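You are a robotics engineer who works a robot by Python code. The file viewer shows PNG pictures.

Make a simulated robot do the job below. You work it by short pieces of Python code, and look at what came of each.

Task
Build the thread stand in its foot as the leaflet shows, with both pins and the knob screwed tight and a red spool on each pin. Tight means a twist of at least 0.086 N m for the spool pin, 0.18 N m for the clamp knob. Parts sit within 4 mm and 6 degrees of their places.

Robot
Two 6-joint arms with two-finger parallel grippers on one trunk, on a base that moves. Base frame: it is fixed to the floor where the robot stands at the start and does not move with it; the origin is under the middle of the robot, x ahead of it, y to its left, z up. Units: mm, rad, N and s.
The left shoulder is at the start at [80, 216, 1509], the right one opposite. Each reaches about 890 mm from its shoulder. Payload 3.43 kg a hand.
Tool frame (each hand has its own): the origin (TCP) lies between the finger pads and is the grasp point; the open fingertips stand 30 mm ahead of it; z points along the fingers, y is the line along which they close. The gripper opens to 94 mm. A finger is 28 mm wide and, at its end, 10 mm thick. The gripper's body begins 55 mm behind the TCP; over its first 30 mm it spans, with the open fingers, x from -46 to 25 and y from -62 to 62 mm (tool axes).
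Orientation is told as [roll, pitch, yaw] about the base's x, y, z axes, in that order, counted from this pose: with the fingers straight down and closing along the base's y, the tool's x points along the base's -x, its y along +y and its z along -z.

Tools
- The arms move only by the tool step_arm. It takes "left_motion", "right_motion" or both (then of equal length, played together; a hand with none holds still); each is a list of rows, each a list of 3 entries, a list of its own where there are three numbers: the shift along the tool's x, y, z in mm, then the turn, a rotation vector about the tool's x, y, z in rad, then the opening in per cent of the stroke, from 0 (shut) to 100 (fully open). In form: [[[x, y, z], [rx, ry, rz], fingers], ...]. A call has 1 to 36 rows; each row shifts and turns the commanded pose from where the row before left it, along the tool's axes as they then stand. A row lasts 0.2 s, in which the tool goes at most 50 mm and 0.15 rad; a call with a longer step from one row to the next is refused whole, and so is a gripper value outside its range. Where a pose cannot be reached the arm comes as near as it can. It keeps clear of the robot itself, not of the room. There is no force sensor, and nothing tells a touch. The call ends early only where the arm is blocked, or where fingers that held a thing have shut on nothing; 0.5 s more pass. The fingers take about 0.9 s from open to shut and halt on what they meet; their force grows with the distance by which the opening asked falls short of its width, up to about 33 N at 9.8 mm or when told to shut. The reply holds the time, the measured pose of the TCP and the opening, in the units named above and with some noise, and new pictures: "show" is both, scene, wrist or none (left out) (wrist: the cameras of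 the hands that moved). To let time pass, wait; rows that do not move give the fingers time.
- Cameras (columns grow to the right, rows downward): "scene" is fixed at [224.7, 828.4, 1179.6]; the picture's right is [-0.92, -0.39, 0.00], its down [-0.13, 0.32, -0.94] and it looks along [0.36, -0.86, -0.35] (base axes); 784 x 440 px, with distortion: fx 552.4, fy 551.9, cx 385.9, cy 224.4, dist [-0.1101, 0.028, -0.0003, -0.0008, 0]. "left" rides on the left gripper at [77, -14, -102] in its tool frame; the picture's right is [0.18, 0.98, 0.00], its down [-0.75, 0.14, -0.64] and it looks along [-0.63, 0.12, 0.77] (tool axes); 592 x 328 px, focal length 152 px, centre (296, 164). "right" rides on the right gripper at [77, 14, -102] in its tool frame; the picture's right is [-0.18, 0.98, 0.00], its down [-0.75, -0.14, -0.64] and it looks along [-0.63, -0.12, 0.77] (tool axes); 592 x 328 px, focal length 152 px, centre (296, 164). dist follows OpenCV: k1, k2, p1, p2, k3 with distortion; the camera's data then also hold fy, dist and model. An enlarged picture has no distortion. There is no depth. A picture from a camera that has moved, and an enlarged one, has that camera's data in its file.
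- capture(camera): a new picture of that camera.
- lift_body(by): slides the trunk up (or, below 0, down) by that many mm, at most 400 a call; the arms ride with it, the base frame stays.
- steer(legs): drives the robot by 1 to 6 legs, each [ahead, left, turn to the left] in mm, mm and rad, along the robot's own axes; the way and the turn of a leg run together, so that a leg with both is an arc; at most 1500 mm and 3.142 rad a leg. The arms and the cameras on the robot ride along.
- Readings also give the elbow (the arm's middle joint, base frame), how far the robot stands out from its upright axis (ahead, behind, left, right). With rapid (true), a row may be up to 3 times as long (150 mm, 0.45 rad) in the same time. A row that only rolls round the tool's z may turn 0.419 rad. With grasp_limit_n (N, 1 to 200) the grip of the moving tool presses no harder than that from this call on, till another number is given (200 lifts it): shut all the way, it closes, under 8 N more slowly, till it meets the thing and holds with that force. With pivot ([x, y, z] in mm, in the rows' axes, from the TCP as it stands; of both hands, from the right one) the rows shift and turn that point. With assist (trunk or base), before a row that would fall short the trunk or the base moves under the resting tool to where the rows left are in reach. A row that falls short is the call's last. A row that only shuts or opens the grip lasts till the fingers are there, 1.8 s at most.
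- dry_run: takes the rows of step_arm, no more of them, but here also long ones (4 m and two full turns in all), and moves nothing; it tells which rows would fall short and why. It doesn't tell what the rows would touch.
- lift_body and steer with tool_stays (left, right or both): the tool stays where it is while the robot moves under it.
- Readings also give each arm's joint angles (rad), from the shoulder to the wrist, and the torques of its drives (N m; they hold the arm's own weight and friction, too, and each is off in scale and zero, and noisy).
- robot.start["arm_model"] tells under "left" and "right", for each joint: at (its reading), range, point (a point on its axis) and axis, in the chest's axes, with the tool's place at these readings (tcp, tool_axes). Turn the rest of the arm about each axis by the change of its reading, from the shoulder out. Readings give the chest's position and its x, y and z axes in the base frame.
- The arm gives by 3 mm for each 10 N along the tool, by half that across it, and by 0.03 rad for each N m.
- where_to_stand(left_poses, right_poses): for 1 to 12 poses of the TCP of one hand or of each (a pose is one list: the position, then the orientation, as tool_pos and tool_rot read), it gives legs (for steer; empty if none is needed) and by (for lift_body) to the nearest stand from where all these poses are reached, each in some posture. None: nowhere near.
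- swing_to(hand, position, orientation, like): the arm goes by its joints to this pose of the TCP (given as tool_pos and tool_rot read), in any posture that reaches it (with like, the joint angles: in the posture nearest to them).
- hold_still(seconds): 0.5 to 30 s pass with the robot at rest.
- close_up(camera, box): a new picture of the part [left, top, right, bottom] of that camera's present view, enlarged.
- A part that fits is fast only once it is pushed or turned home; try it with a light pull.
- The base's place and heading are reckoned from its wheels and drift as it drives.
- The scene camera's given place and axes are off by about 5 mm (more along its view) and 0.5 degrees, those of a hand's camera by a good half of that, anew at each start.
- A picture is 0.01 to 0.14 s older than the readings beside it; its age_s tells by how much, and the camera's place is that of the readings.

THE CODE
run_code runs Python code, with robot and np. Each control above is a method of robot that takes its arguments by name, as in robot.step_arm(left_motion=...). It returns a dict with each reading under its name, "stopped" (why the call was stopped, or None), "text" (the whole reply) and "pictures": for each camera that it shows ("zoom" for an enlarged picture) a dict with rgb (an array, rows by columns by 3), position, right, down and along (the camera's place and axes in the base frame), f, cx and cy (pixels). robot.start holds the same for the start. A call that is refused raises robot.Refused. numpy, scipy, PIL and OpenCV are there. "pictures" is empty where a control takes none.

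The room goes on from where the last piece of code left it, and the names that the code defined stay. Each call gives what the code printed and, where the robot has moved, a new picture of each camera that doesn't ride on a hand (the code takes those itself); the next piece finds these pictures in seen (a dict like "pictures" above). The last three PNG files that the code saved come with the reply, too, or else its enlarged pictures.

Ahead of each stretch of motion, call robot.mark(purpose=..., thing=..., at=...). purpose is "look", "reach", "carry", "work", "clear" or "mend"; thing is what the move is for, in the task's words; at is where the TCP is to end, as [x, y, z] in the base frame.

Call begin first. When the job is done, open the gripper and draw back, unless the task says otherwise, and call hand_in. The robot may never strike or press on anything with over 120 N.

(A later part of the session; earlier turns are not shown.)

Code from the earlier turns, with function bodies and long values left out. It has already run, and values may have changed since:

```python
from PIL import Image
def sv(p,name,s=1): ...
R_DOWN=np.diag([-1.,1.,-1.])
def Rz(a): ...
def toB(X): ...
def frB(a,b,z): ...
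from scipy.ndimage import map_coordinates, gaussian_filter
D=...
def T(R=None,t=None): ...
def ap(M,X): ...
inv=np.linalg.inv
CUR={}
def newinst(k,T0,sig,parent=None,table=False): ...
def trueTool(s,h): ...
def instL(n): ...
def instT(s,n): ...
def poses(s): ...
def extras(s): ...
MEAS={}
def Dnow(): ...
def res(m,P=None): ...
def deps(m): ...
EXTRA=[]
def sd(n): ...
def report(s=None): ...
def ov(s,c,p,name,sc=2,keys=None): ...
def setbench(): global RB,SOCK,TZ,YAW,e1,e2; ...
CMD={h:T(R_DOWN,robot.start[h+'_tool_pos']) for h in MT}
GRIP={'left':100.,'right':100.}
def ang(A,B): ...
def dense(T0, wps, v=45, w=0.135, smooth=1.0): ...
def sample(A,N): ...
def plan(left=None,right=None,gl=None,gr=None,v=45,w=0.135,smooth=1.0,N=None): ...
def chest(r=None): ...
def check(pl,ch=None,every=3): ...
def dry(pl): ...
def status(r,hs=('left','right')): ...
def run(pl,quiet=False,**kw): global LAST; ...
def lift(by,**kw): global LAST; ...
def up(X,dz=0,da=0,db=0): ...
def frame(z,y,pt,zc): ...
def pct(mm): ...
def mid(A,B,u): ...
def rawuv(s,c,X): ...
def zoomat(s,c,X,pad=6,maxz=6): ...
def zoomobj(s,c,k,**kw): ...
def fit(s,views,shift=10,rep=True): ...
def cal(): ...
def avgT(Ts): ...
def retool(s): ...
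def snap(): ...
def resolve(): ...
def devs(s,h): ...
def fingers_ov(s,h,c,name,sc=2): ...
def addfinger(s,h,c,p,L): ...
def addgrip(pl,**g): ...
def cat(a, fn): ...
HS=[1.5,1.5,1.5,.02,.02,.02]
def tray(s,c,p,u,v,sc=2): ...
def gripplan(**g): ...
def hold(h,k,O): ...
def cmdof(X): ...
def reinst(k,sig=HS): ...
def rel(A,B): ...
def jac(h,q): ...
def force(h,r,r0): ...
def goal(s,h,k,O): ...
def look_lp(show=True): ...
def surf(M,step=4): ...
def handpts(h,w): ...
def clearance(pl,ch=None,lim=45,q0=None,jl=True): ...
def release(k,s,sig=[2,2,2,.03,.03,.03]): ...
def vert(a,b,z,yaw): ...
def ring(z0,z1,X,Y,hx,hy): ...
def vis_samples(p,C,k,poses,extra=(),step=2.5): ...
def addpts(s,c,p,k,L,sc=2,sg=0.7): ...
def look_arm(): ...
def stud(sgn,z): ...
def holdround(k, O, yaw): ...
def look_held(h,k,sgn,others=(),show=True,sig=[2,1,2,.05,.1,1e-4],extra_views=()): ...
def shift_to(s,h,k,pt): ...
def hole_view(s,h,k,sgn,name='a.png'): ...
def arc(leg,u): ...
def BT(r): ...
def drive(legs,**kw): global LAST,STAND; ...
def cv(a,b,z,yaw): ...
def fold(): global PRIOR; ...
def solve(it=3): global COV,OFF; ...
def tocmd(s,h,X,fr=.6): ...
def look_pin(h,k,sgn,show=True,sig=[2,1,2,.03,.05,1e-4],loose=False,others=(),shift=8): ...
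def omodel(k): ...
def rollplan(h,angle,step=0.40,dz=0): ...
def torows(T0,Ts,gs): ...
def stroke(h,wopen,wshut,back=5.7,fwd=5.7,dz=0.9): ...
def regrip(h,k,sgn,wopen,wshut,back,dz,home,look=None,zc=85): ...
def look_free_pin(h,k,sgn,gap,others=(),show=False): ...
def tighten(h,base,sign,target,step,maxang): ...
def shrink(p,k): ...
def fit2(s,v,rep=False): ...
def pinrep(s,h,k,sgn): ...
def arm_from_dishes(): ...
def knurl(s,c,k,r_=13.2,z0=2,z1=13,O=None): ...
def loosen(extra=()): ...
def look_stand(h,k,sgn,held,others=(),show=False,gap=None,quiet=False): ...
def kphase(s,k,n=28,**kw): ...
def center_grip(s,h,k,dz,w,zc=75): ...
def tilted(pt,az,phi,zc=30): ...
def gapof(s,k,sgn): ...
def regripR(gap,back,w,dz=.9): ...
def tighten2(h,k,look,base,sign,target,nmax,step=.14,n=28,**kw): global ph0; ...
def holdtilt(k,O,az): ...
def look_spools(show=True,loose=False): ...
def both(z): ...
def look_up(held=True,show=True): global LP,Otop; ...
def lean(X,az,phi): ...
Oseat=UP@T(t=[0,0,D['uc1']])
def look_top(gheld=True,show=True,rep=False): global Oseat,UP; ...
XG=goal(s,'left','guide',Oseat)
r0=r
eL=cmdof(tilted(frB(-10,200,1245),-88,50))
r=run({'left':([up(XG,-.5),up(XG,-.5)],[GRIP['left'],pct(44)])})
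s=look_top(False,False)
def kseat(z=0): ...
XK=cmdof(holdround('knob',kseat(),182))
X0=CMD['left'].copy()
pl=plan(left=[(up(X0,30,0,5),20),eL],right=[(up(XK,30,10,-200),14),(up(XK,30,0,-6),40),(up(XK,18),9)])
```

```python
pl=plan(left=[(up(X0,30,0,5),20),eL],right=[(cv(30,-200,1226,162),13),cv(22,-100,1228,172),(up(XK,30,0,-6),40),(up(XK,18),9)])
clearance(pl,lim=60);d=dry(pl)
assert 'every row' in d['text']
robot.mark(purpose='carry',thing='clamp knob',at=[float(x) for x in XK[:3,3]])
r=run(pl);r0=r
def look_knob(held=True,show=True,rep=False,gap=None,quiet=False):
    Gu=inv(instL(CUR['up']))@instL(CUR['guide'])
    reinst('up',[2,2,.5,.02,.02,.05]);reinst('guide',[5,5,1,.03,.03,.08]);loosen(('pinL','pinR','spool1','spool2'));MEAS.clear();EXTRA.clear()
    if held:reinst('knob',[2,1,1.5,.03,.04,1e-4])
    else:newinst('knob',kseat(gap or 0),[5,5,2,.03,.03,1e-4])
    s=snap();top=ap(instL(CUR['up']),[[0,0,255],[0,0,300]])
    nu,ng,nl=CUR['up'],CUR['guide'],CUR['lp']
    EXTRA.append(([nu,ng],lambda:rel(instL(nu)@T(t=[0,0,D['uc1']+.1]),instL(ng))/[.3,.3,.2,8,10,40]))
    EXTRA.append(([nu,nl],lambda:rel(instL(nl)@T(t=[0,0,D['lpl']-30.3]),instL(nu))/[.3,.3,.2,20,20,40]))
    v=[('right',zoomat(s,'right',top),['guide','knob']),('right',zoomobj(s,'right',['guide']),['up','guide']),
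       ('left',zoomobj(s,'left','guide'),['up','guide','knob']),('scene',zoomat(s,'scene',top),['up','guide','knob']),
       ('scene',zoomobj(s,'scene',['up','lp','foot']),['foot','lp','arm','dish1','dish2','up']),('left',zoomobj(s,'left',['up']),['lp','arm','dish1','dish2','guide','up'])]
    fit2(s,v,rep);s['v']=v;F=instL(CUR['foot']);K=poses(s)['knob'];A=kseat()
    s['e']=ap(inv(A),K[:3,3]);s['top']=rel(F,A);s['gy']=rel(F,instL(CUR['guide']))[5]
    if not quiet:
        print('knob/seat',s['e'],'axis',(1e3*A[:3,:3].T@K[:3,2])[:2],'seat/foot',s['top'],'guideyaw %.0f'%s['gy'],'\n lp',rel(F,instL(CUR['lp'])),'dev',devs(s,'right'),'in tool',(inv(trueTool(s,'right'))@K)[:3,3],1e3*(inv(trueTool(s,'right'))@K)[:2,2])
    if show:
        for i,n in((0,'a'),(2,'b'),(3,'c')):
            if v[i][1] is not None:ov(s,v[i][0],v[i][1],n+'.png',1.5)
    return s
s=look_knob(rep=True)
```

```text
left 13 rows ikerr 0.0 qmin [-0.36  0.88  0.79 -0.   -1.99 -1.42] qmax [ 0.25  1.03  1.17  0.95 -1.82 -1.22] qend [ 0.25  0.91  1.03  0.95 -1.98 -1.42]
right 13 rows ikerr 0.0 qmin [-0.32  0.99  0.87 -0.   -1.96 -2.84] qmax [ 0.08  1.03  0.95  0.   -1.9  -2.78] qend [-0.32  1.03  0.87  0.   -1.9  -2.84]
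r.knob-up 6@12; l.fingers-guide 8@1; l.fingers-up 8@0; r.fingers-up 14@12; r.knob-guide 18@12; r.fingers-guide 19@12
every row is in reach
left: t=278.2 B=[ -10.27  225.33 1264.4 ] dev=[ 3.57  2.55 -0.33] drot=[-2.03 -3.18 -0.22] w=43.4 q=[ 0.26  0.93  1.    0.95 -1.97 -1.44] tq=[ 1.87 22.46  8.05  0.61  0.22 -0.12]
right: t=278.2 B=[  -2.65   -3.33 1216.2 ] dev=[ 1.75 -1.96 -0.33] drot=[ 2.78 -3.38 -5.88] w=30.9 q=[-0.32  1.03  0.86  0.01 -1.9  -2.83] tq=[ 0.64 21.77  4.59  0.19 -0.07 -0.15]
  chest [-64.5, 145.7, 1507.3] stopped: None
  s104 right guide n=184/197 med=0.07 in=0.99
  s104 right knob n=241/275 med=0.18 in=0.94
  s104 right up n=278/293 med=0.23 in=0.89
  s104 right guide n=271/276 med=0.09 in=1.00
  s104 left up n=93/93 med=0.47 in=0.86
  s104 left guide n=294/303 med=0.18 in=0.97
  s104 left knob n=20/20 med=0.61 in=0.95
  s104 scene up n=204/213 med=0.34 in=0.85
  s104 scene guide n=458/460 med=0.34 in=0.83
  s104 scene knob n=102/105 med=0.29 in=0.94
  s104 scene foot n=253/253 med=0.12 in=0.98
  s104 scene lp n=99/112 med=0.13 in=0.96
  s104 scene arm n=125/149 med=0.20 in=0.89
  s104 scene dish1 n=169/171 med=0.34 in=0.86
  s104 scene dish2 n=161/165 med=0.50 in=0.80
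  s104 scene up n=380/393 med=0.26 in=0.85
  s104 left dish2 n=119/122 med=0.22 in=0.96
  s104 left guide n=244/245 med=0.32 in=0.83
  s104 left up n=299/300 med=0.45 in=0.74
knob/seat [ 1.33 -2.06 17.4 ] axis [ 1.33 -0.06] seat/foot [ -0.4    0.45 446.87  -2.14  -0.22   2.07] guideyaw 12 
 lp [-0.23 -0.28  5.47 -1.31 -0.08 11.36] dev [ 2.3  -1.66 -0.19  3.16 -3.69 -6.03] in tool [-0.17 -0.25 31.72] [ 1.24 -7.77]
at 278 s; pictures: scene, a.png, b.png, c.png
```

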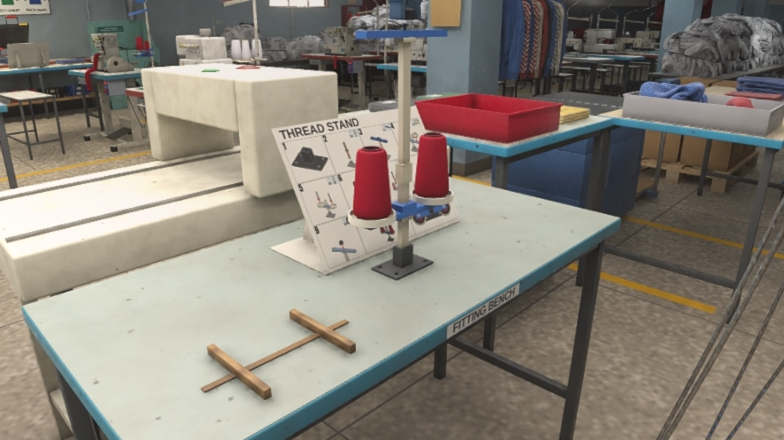

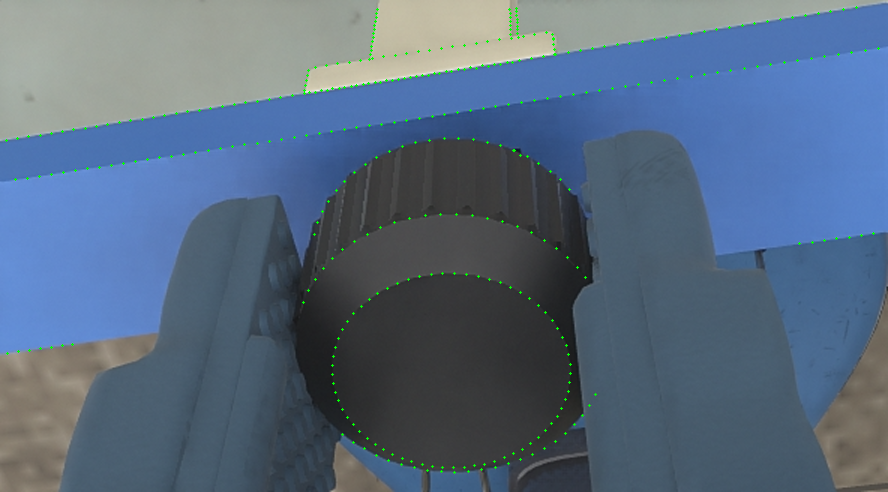

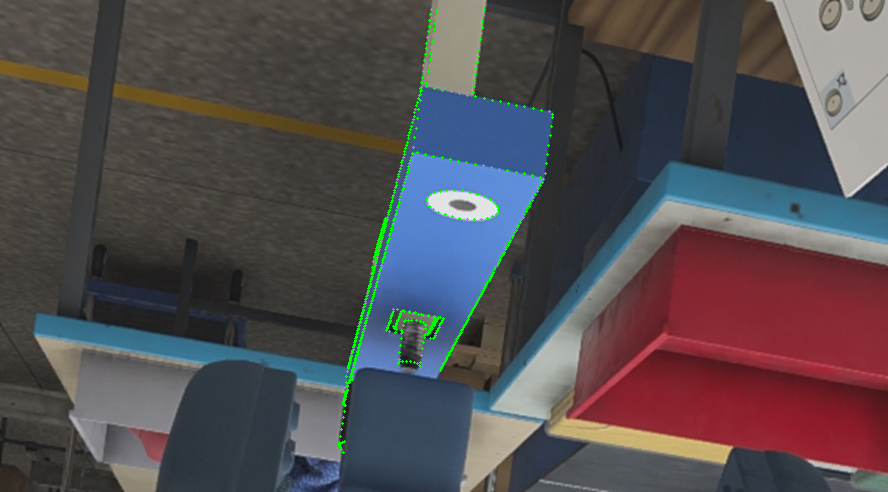

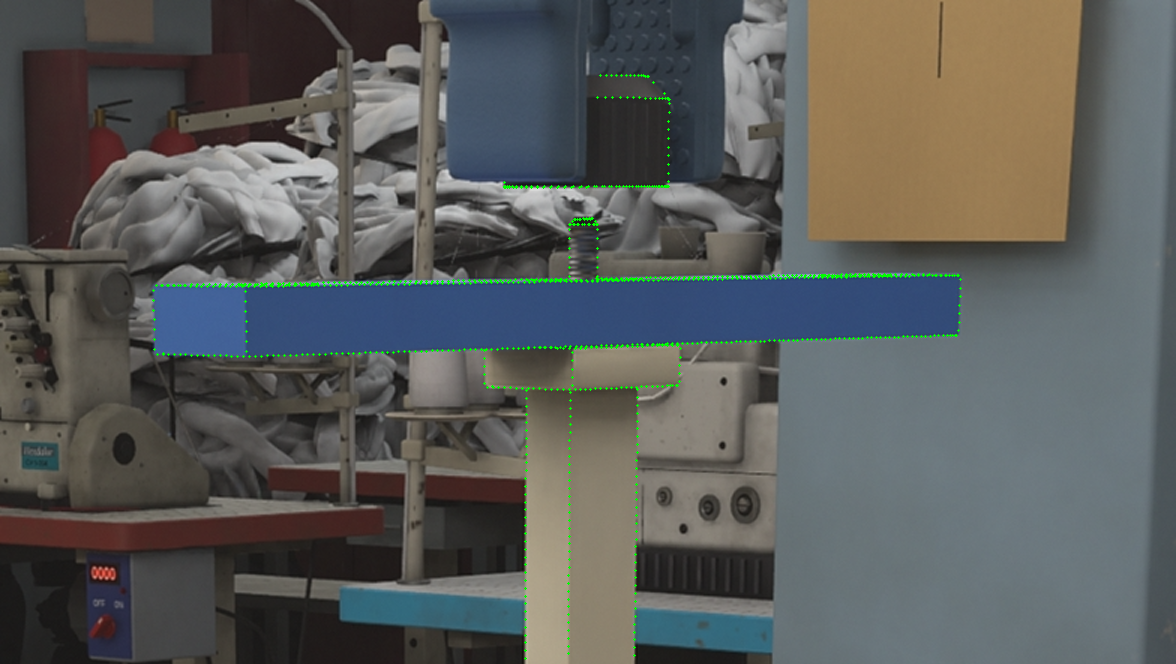

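```python
X=shift_to(s,'right','knob',kseat(13.5)[:3,3])
r=run(plan(right=[X],v=3))
s=look_knob(show=False)
if np.hypot(*s['e'][:2])<1.0:
    X=shift_to(s,'right','knob',kseat(13)[:3,3]);r0=r
    r=run(plan(right=[X,up(X,-10.5)],v=3));print(force('right',r,r0))
    s=look_knob(show=False)
for i,n in((0,'a'),(2,'b'),(3,'c')):ov(s,s['v'][i][0],s['v'][i][1],n+'.png',1.5)
```

```text
right: t=279.2 B=[  -4.34   -1.2  1211.1 ] dev=[ 1.38 -1.89 -1.53] drot=[ 2.8  -3.36  4.12] w=30.9 q=[-0.33  1.03  0.87  0.01 -1.89 -2.84] tq=[ 0.65 22.71  3.59  0.11 -0.08 -0.08]
  chest [-64.2, 146.2, 1507.3] stopped: None
knob/seat [-0.35  0.56 13.8 ] axis [-0.78 -3.23] seat/foot [ -0.52   0.54 446.9   -1.71  -0.14  -0.06] guideyaw 13 
 lp [-0.22 -0.29  5.48 -2.36 -0.98 12.95] dev [ 2.24 -1.38 -0.03  2.81 -3.38  3.81] in tool [-0.14 -0.31 31.72] [-1.1  -3.71]
right: t=280.6 B=[  -3.84   -1.65 1201.5 ] dev=[ 1.54 -1.78  0.17] drot=[ 2.8  -3.36  4.12] w=30.9 q=[-0.33  1.02  0.84  0.01 -1.86 -2.84] tq=[ 1.22 20.32  4.32  0.28  0.06 -0.04]
  chest [-65.7, 146.3, 1507.8] stopped: None
[-16.04  -6.56  -1.25   1.57  -3.36  -0.06]
knob/seat [ 0.16 -0.3   4.24] axis [-0.43  3.68] seat/foot [  0.02   1.13 446.9   -1.97   1.45  -0.91] guideyaw 13 
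 lp [-0.35 -0.41  5.51 -5.25 -0.54 10.67] dev [ 2.55 -1.9   1.33  2.35 -2.74  3.65] in tool [-0.1  -0.2  31.59] [  0.48 -10.12]
at 281 s; pictures: scene, a.png, b.png, c.png
```

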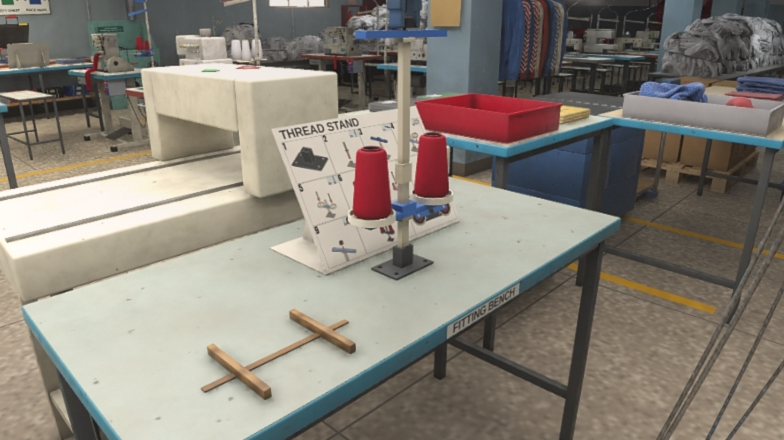

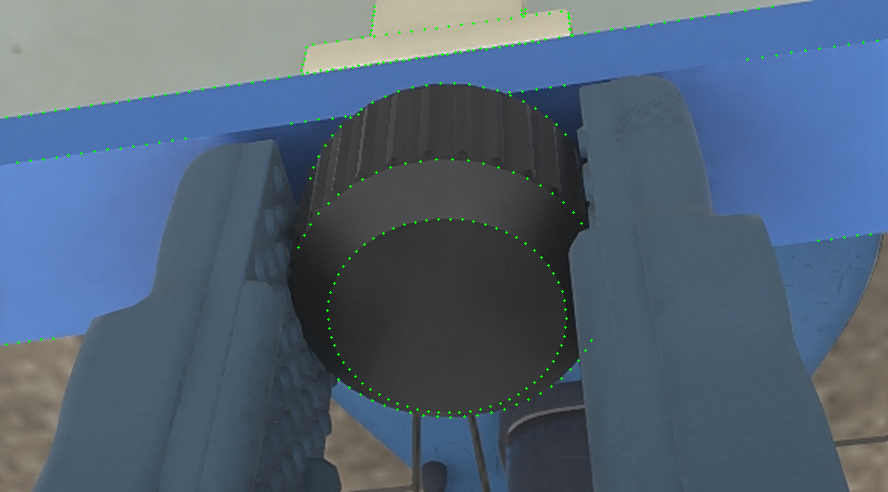

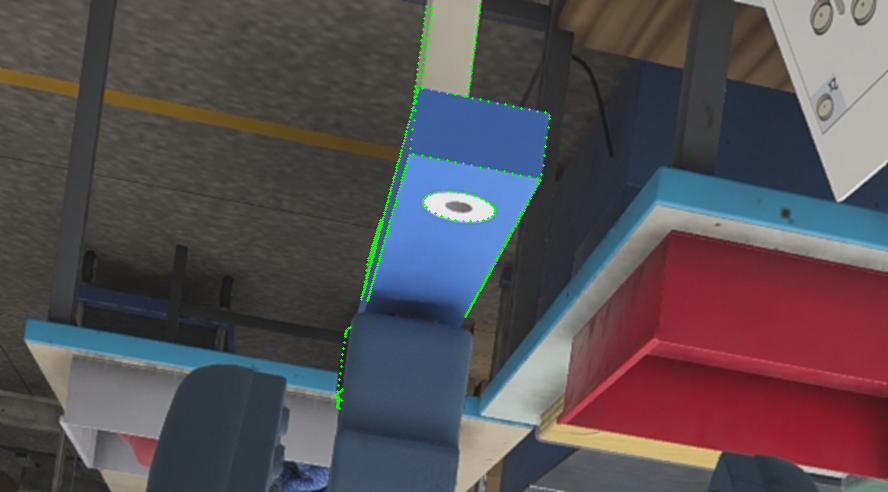

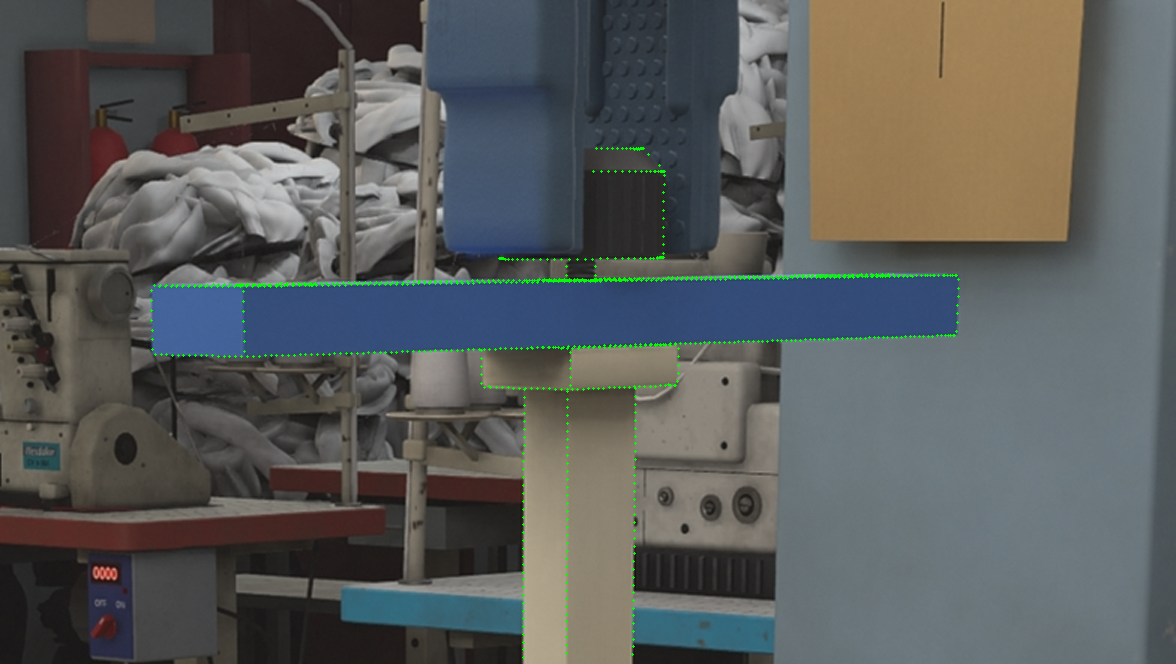

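```python
pl=rollplan('right',5.75,dz=1.2);clearance(pl,lim=10);d=dry(pl);assert 'every row' in d['text']
robot.mark(purpose='work',thing='clamp knob',at=[float(x) for x in XK[:3,3]])
r=run(pl)
s=look_knob()
```

```text
right 16 rows ikerr 0.0 qmin [-0.33  1.02  0.84  0.   -1.87 -2.64] qmax [-0.33  1.02  0.84  0.   -1.86  2.92] qend [-0.33  1.02  0.84  0.   -1.86  2.92]
r.knob-guide 1@15; r.knob-up 2@15; r.fingers-guide 3@15; r.fingers-up 4@14
every row is in reach
right: t=284.1 B=[  -4.62   -0.77 1200.5 ] dev=[ 0.77 -0.91  0.37] drot=[ 0.89 -8.1   6.12] w=30.9 q=[-0.33  1.02  0.84  0.   -1.86  2.91] tq=[ 0.61 20.06  2.34  0.29  0.11  0.02]
  chest [-65.8, 146.3, 1507.7] stopped: None
knob/seat [ 0.2  -0.21  3.38] axis [-3.17  3.44] seat/foot [ -0.2    1.03 446.89  -2.19   1.2  -47.07] guideyaw -34 
 lp [ -0.43  -0.51   5.52  -5.54  -0.52 -11.11] dev [ 2.21 -1.44  1.59  0.89 -6.32  5.33] in tool [-0.17 -0.23 31.46] [ 5.77 -7.07]
at 284 s; pictures: scene, a.png, b.png, c.png
```

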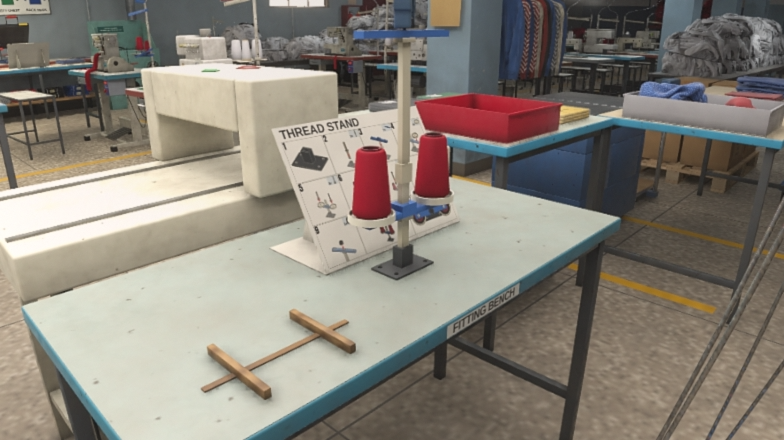

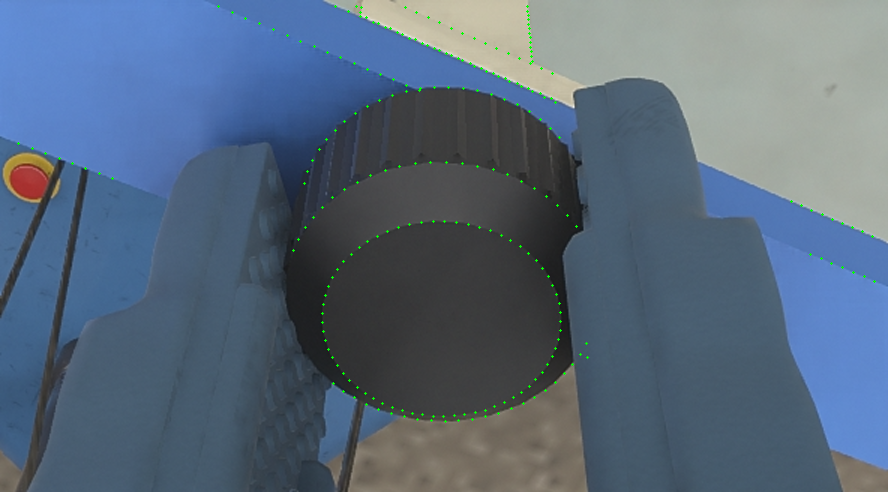

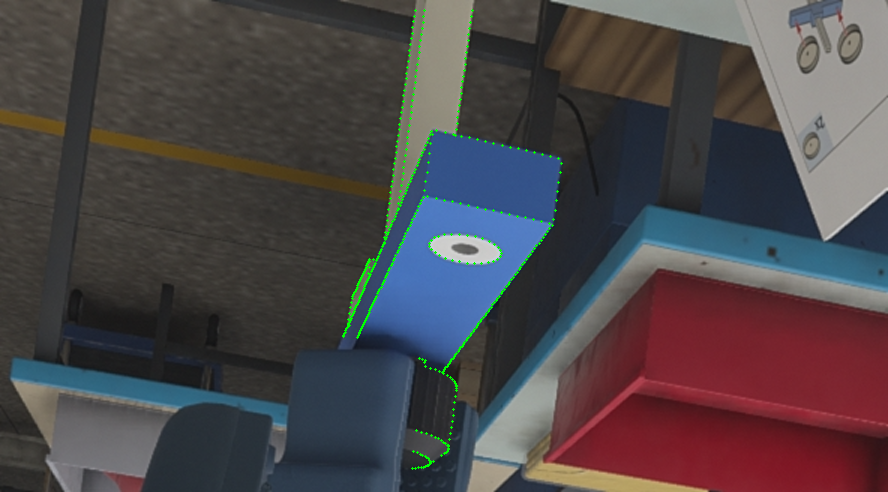

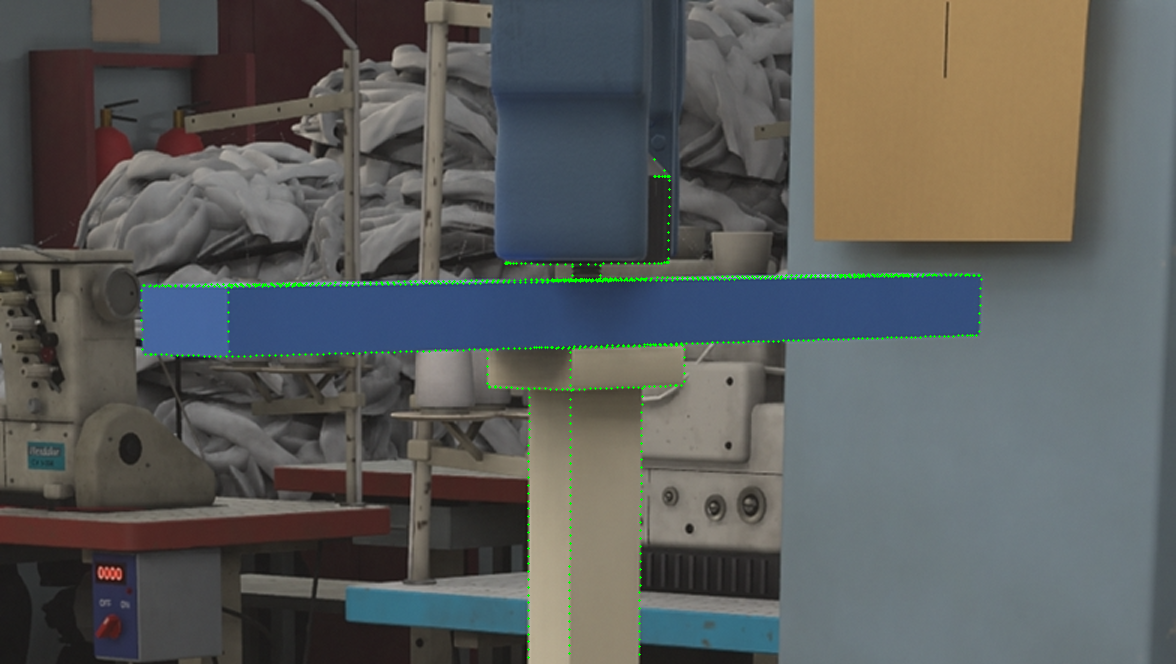

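```python
def kregrip(s,back=5.75,lift_=0,w=26):
    gap=s['e'][2]
    pl=cat(gripplan(right=pct(46)),lambda:rollplan('right',-back,dz=-lift_))
    r=run(pl)
    s=look_knob(False,False,gap=gap)
    L=inv(trueTool(s,'right'))@poses(s)['knob'];e=ap(L,[0,0,8]);dz=L[2,3]-32
    assert abs(e[0])<4 and abs(e[1])<4 and abs(dz)<3,(e,dz)
    if np.hypot(e[0],e[1])>.6 or abs(dz)>.8:
        X=CMD['right']@T(t=[e[0]*.9,e[1]*.9,dz*.9]);r=run({'right':([X,X],[GRIP['right'],pct(w)])});zz=32
    else:r=run(gripplan(right=pct(w)));zz=L[2,3]
    newinst('knob',T(R_DOWN,[0,0,zz]),[2,1,1.5,.03,.04,1e-4],'right')
    return s
s1=kregrip(s,lift_=2)
r=run(rollplan('right',5.75,dz=1.4))
s=look_knob()
```

```text
right: t=288.3 B=[  -2.28    0.68 1200.1 ] dev=[ 3.1   0.55 -2.03] drot=[-0.54  5.52  3.13] w=45.7 q=[-0.33  1.03  0.82  0.01 -1.86 -2.84] tq=[ 0.81 20.91  4.86  0.2   0.04 -0.01]
  chest [-64.7, 147.0, 1507.3] stopped: None
knob/seat [ 0.02 -0.08  3.27] axis [ 4.67 -4.35] seat/foot [ -0.36   0.92 446.93  -1.65   0.68 -47.44] guideyaw -37 
 lp [ -0.39  -0.49   5.54  -5.52  -1.   -15.56] dev [ 3.12 -0.14 -1.37  0.14  4.51  2.5 ] in tool [-0.62  0.39 30.22] [-3.28 -0.02]
right: t=289.2 B=[  -4.     -0.96 1201.4 ] dev=[ 1.94 -0.71 -2.33] drot=[ 0.54  3.56 -0.88] w=30.5 q=[-0.33  1.03  0.83  0.01 -1.86 -2.83] tq=[ 1.15 22.57  4.2   0.14  0.04 -0.05]
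  chest [-64.6, 147.1, 1507.3] stopped: None
right: t=292.8 B=[  -2.58   -1.05 1200.4 ] dev=[ 3.37 -0.81 -1.93] drot=[-1.83 -3.88 -2.87] w=30.5 q=[-0.33  1.02  0.84  0.   -1.86  2.92] tq=[ 0.14 22.2   4.17  0.17  0.09 -0.11]
  chest [-64.8, 147.1, 1507.3] stopped: None
knob/seat [ 0.11 -0.17  2.49] axis [-3.17  0.53] seat/foot [ -0.5    0.86 446.91  -1.97   0.07 -72.03] guideyaw -61 
 lp [ -0.42  -0.55   5.54  -5.01  -0.69 -26.63] dev [ 3.4  -1.14 -0.74 -1.53 -4.25 -0.7 ] in tool [-0.37 -0.29 31.72] [ 0.1  -4.98]
at 293 s; pictures: scene, a.png, b.png, c.png
```

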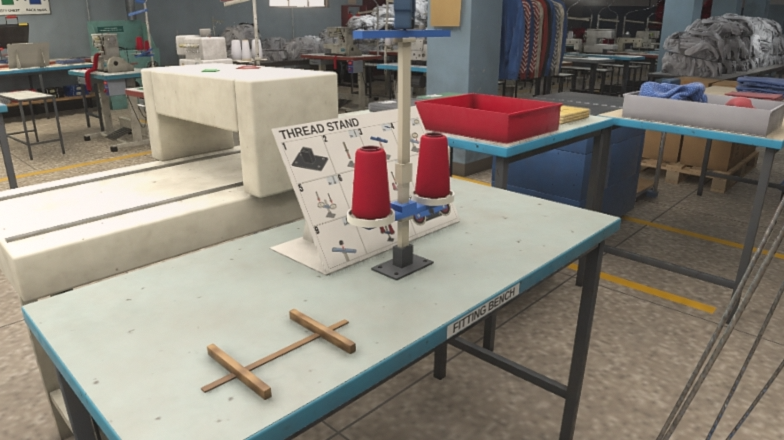

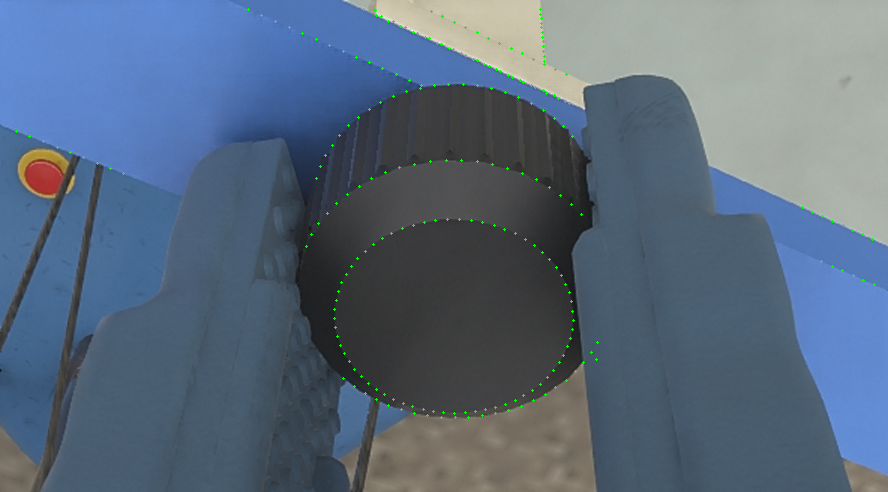

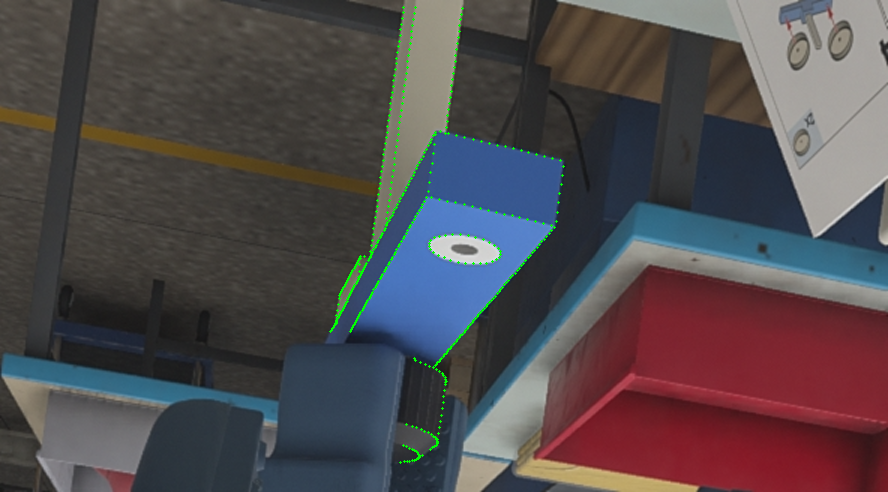

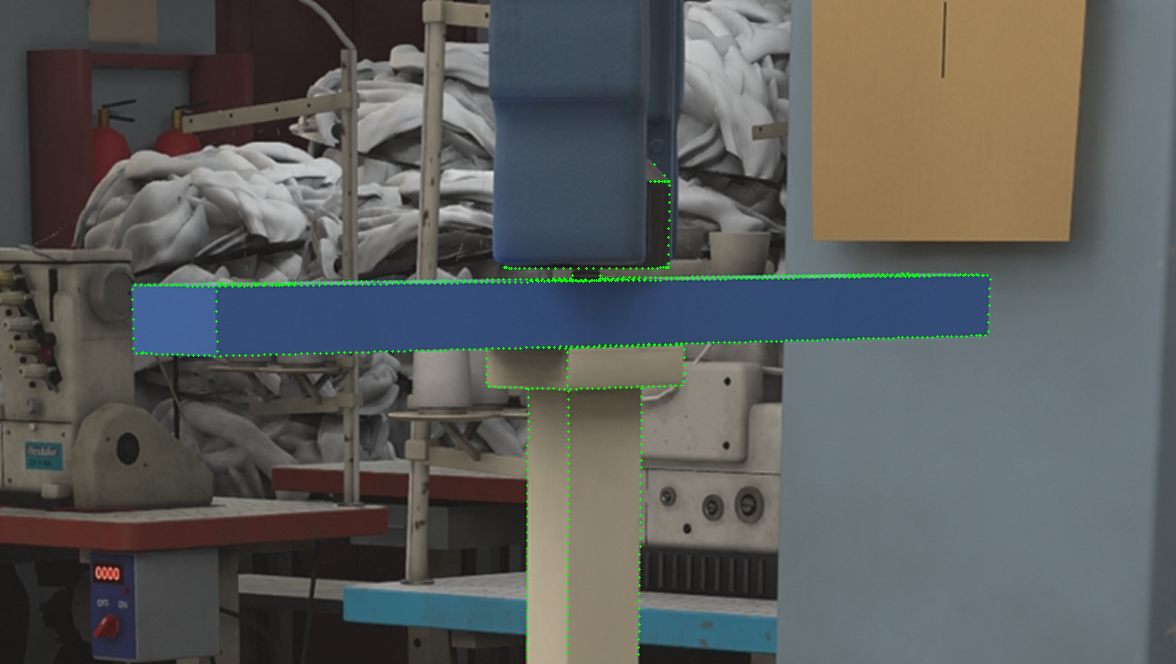

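```python
for i in range(2):
    s1=kregrip(s,lift_=.4)
    r=run(rollplan('right',5.75,dz=1.3))
    s=look_knob()
g,c0,p=knurl(s,'right','knob',r_=16.2,z0=2,z1=14)
Image.fromarray(np.clip(np.repeat(g,6,0)*3,0,255).astype(np.uint8)).save('b.png');print(c0)
p=zoomat(s,'scene',kseat(5)[:3,3][None],maxz=16);sv(p,'c.png',1.5)
```

```text
right: t=297.1 B=[  -2.76   -0.58 1200.4 ] dev=[ 3.19 -0.34 -2.33] drot=[-0.32 -0.48  2.13] w=46.4 q=[-0.33  1.02  0.84  0.   -1.86 -2.84] tq=[ 0.65 21.57  4.59  0.08  0.   -0.02]
  chest [-64.5, 147.2, 1507.3] stopped: None
knob/seat [ 0.18 -0.19  2.57] axis [-5.49  2.64] seat/foot [ -0.72   0.92 446.93  -1.6   -0.55 -71.5 ] guideyaw -61 
 lp [ -0.45  -0.57   5.56  -5.93  -1.   -30.64] dev [ 2.97 -0.5  -1.51 -0.24 -0.51  2.33] in tool [-0.29  0.12 31.43] [-8.82 -7.41]
right: t=297.8 B=[  -3.04   -1.23 1200.  ] dev=[ 2.91 -0.99 -2.73] drot=[-1.32 -0.52  2.13] w=30.1 q=[-0.33  1.02  0.84  0.   -1.86 -2.84] tq=[ 1.26 22.4   4.16  0.21  0.   -0.04]
  chest [-64.7, 147.1, 1507.3] stopped: None
right: t=301.6 B=[  -4.05   -1.41 1198.8 ] dev=[ 1.91 -1.17 -2.63] drot=[-3.45 -1.35 -4.86] w=30.4 q=[-0.33  1.02  0.83  0.   -1.86  2.92] tq=[ 0.42 21.45  4.06  0.33  0.04 -0.12]
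  chest [-64.9, 147.2, 1507.3] stopped: None
knob/seat [ 0.23 -0.25  1.56] axis [-6.    2.99] seat/foot [ -0.24   1.22 446.97  -2.71   0.06 -85.06] guideyaw -75 
 lp [ -0.28  -0.44   5.58  -5.6    0.06 -50.94] dev [ 3.24 -0.75 -1.8  -2.6  -1.42 -3.83] in tool [-0.03 -0.19 31.18] [-2.75 -9.55]
right: t=306.1 B=[  -4.15   -1.13 1199.  ] dev=[ 1.8  -0.89 -2.83] drot=[-0.43  2.52  3.13] w=46.5 q=[-0.33  1.03  0.83  0.01 -1.86 -2.84] tq=[ 1.28 22.43  4.06  0.12  0.12 -0.07]
  chest [-64.7, 147.1, 1507.3] stopped: None
knob/seat [ 0.09 -0.28  1.57] axis [-1.07  5.09] seat/foot [ -0.88   1.18 446.95  -2.57  -1.73 -81.39] guideyaw -73 
 lp [ -0.22  -0.38   5.57  -4.63  -1.63 -47.83] dev [ 2.65 -0.71 -1.76  0.38  4.56  3.4 ] in tool [-0.16  0.13 31.29] [-10.17 -11.53]
right: t=306.9 B=[  -3.53   -1.64 1200.7 ] dev=[ 2.42 -1.39 -1.13] drot=[ 5.68 -0.26  0.11] w=30.9 q=[-0.32  1.02  0.84  0.01 -1.86 -2.84] tq=[ 0.82 23.11  4.18  0.02  0.07 -0.04]
  chest [-64.6, 147.1, 1507.3] stopped: None
right: t=310.5 B=[  -5.43   -0.34 1198.  ] dev=[ 0.53 -0.1  -2.53] drot=[ 0.32 -7.26 -2.88] w=30.5 q=[-0.33  1.01  0.86  0.   -1.86  2.92] tq=[-0.11 21.46  4.1   0.19 -0.1  -0.06]
  chest [-64.5, 146.9, 1507.3] stopped: None
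knob/seat [ 0.17 -0.21  0.65] axis [-1.28 -3.84] seat/foot [ -1.82   1.82 447.08  -3.1   -3.63 -89.93] guideyaw -79 
 lp [ -0.18  -0.32   5.71  -7.05  -4.29 -59.2 ] dev [ 1.3  -0.21 -1.63  1.32 -6.49 -2.65] in tool [-0.04 -0.3  31.08] [ 0.16 -4.11]
20.691680222403185
at 310 s; pictures: scene, a.png, b.png, c.png
```

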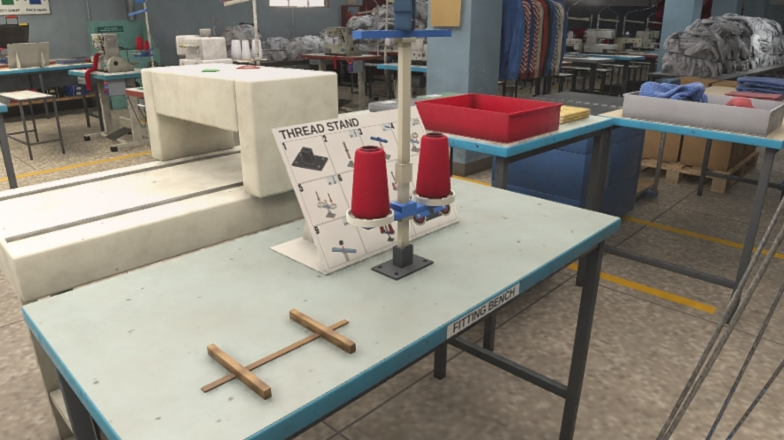

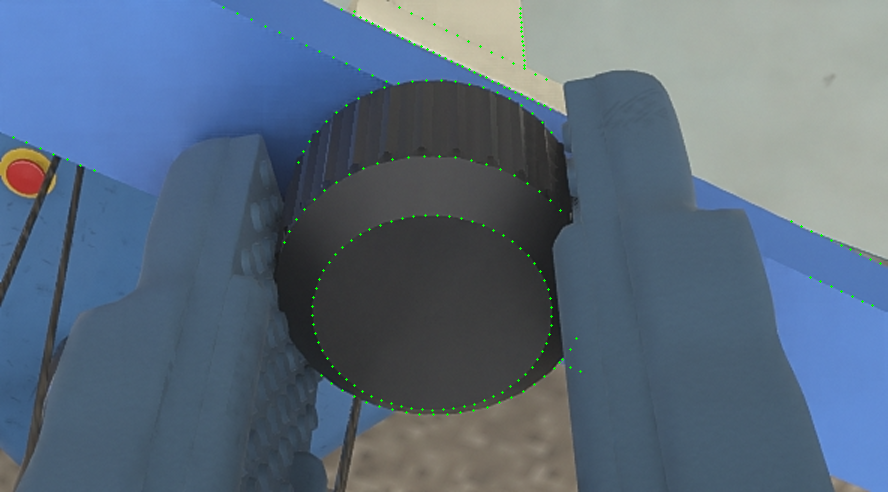

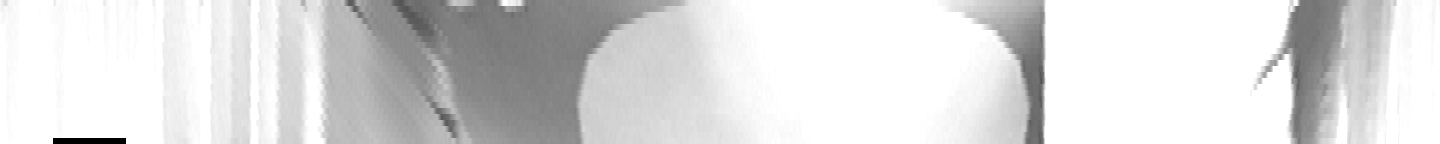

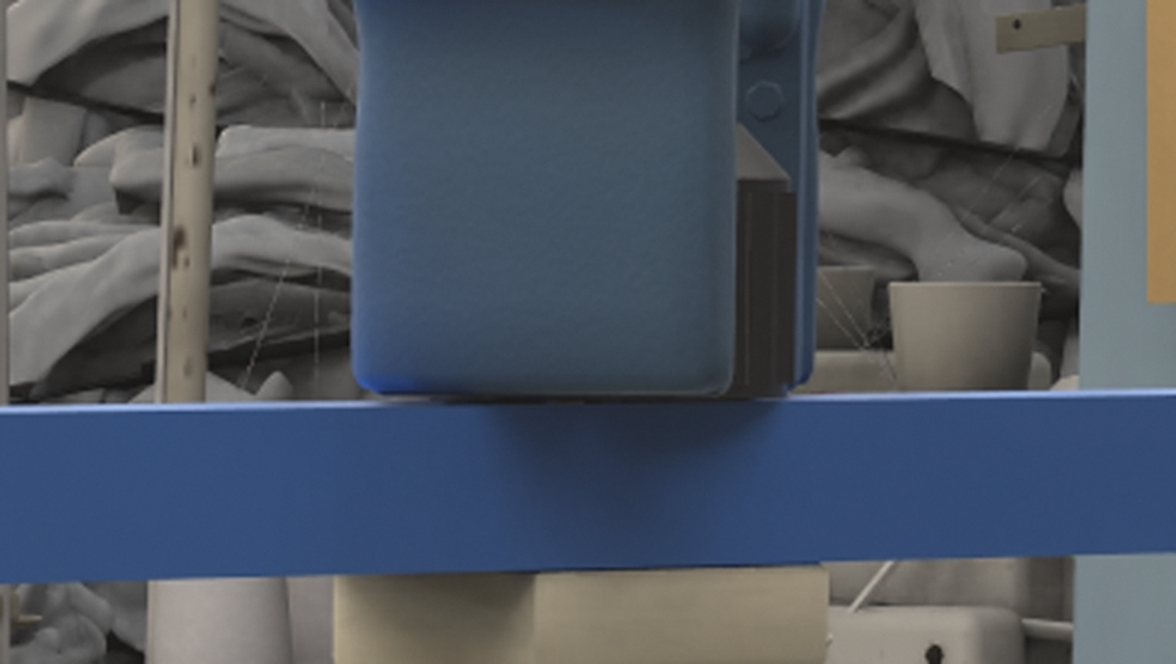

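```python
def kregrip2(s,back=5.75,lift_=0,w=26,zt=32.8):
    gap=s['e'][2]
    r=run(cat({'right':([up(CMD['right'],0)],[pct(46)])},lambda:{'right':([up(X,lift_) for X in rollplan('right',-back)['right'][0]],rollplan('right',-back)['right'][1])}))
    s=look_knob(False,False,gap=gap)
    L=inv(trueTool(s,'right'))@poses(s)['knob'];e=ap(L,[0,0,8]);dz=L[2,3]-zt
    assert abs(e[0])<4 and abs(e[1])<4 and abs(dz)<3,(e,dz)
    if np.hypot(e[0],e[1])>.6 or abs(dz)>.8:
        X=CMD['right']@T(t=[e[0]*.9,e[1]*.9,dz*.9]);r=run({'right':([X,X],[GRIP['right'],pct(w)])});zz=zt
    else:r=run(gripplan(right=pct(w)));zz=L[2,3]
    newinst('knob',T(R_DOWN,[0,0,zz]),[2,1,1.5,.03,.04,1e-4],'right')
    return s
def hphase(s,n=28):
    g,c0,p=knurl(s,'right','knob',r_=16.2,z0=4,z1=14);ph=np.arange(0,360,.25);d=(ph-c0+180)%360-180
    w=np.clip(1-(d/45)**2,0,1);f=g.mean(0);f=f-gaussian_filter(f,40,mode='wrap')
    z=(f*w*np.exp(-1j*n*np.radians(d))).sum()/w.sum();return round(float(-np.degrees(np.angle(z))/n),1),round(float(abs(z)),2),p
s1=kregrip2(s,lift_=1.7,w=21)
r=run(rollplan('right',2.2,dz=.5))
s=look_knob()
print([(n,hphase(s,n)[:2]) for n in(24,26,28,30,32)])
c1=robot.capture(camera='right');print([k for k in c1 if k!='pictures']);print([robot.capture(camera='right').get('right_joint torques',[0]*7)[6] for i in range(6)])
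```

```text
right: t=314.5 B=[  -4.56   -0.64 1200.5 ] dev=[ 1.4  -0.4  -1.73] drot=[3.5  4.66 0.11] w=45.8 q=[-0.33  1.02  0.84  0.01 -1.86 -2.84] tq=[ 0.24 21.96  3.95  0.23  0.17  0.01]
  chest [-64.7, 147.1, 1507.3] stopped: None
knob/seat [ 0.19 -0.28  0.69] axis [-2.94  5.41] seat/foot [ -1.09   0.73 446.97  -0.47  -1.   -84.07] guideyaw -41 
 lp [ -0.12  -0.32   5.63  -5.1   -4.1  -54.71] dev [ 2.18 -0.81 -1.79  2.68  4.18  1.07] in tool [ 0.29  0.32 32.23] [-11.21 -12.13]
right: t=315.3 B=[  -4.09   -0.46 1200.  ] dev=[ 1.86 -0.22 -2.23] drot=[ 3.54  3.66 -0.89] w=30.8 q=[-0.32  1.02  0.83  0.01 -1.86 -2.84] tq=[ 0.95 22.05  4.44  0.11  0.1  -0.01]
  chest [-64.6, 147.0, 1507.3] stopped: None
right: t=317.1 B=[  -4.23   -0.94 1199.2 ] dev=[ 1.73 -0.71 -2.53] drot=[ 3.17 -6.66  4.12] w=30.8 q=[-0.33  1.01  0.85  0.   -1.86 -0.64] tq=[ 0.26 22.67  4.32  0.45 -0.23 -0.01]
  chest [-64.3, 147.0, 1507.3] stopped: None
knob/seat [0.12 0.15 0.31] axis [-2.56 -2.06] seat/foot [ -0.16   0.14 446.99   0.32   1.2  -97.68] guideyaw -58 
 lp [ -0.09  -0.31   5.55  -3.33  -2.18 -58.63] dev [ 1.49 -0.76 -1.86  1.61 -7.22  4.53] in tool [-0.42 -0.36 32.01] [-2.7 -0.1]
[(24, (2.3, 0.4)), (26, (0.8, 1.23)), (28, (0.5, 1.6)), (30, (0.6, 0.89)), (32, (4.3, 0.16))]
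['stopped', 'text', 'taken']
[0, 0, 0, 0, 0, 0]
at 317 s; pictures: scene, a.png, b.png, c.png
```

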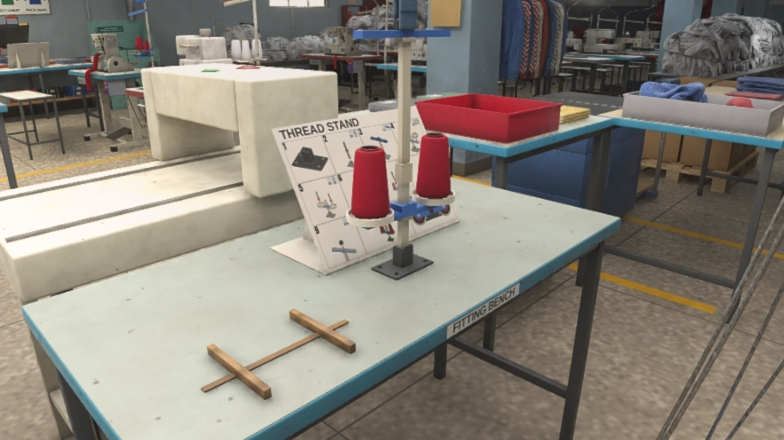

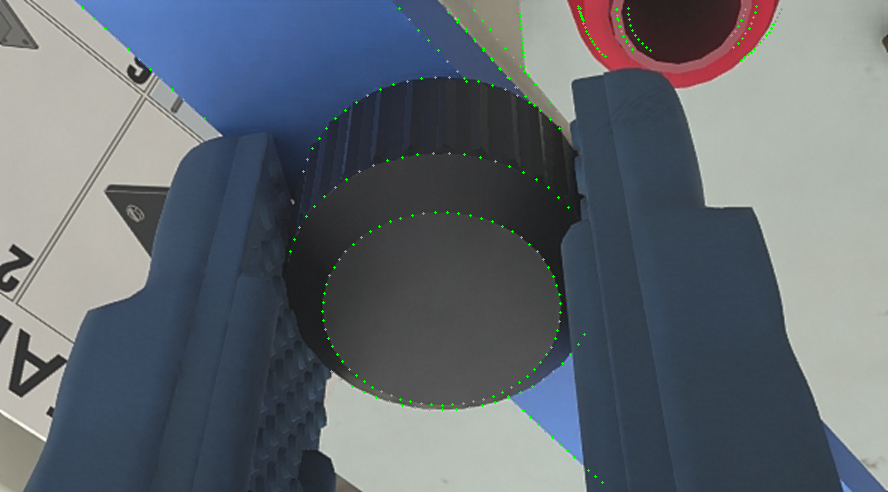

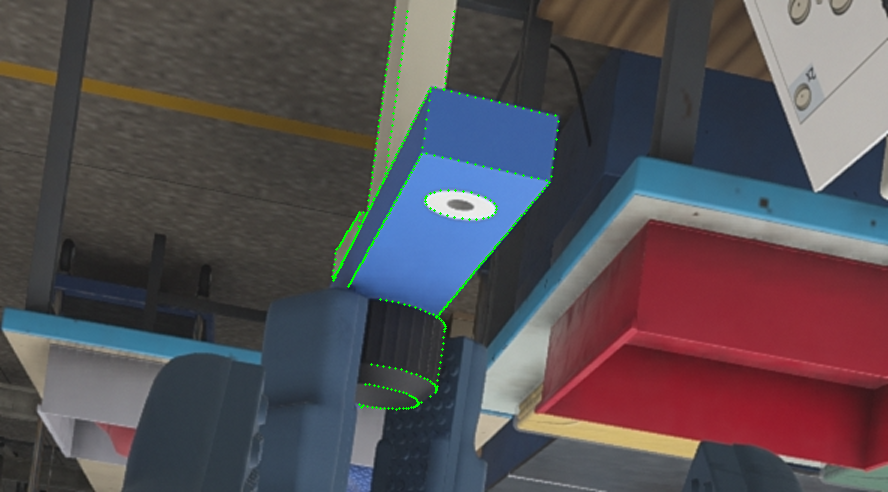

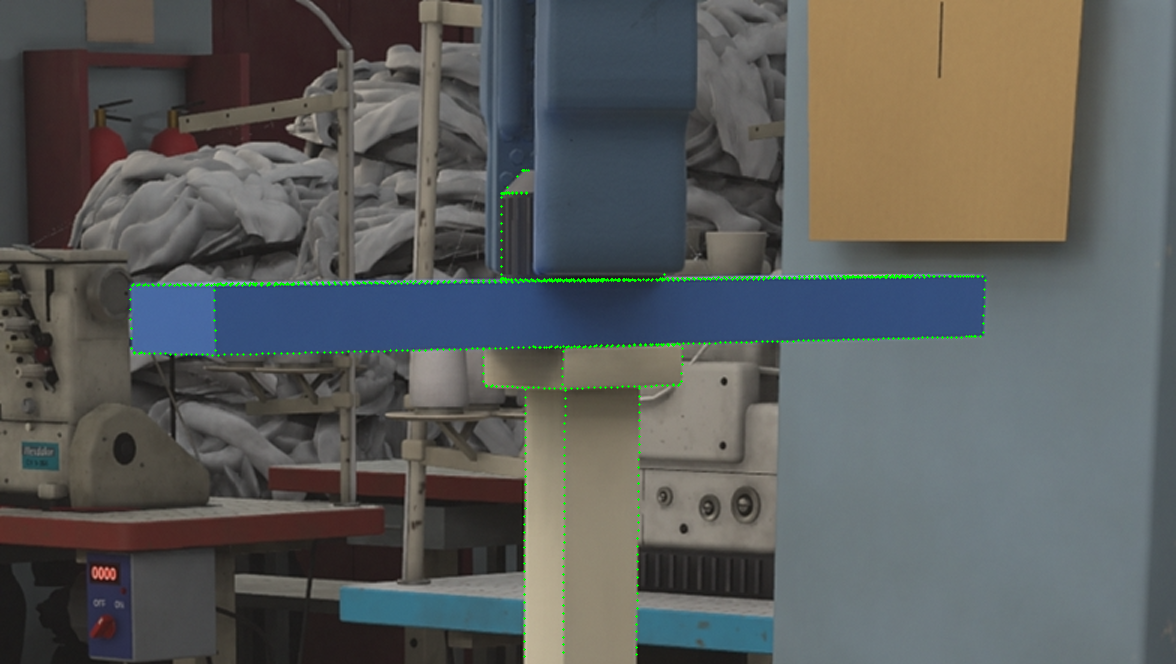

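```python
hp0=hphase(s)[0];TQ=[]
def kstep(a):
    global s,hp0,r
    r=run({'right':([CMD['right']@T(Rz(a),[0,0,a*.16])],[GRIP['right']])},quiet=True)
    s=look_knob(show=False,quiet=True);ph=hphase(s);per=360/28;sl=(ph[0]-hp0+2)%per-2;hp0=ph[0]
    t=r['right_joint torques'][6]+.06;TQ.append(t)
    print('j6 %.2f tq %.2f slip %.1f amp %.1f'%(r['right_joint angles'][6],t,sl,ph[1]),'e',s['e'],'top',s['top'][[0,1,5]],'gy %.0f'%s['gy'],'dev',devs(s,'right'),'w',r['right_gripper_width'])
    return t,sl
for i in range(10):
    t,sl=kstep(.3)
    if t>.17 or sl>1.5:break
for i,n in((0,'a'),(2,'b'),(3,'c')):ov(s,s['v'][i][0],s['v'][i][1],n+'.png',1.5)
```

```text
j6 -0.34 tq 0.19 slip 2.2 amp 2.1 e [ 0.02 -0.1   0.34] top [  -0.57    0.62 -110.47] gy -70 dev [ 2.35 -0.71 -1.91 -2.   -0.27  6.36] w 30.4
at 318 s; pictures: scene, a.png, b.png, c.png
```

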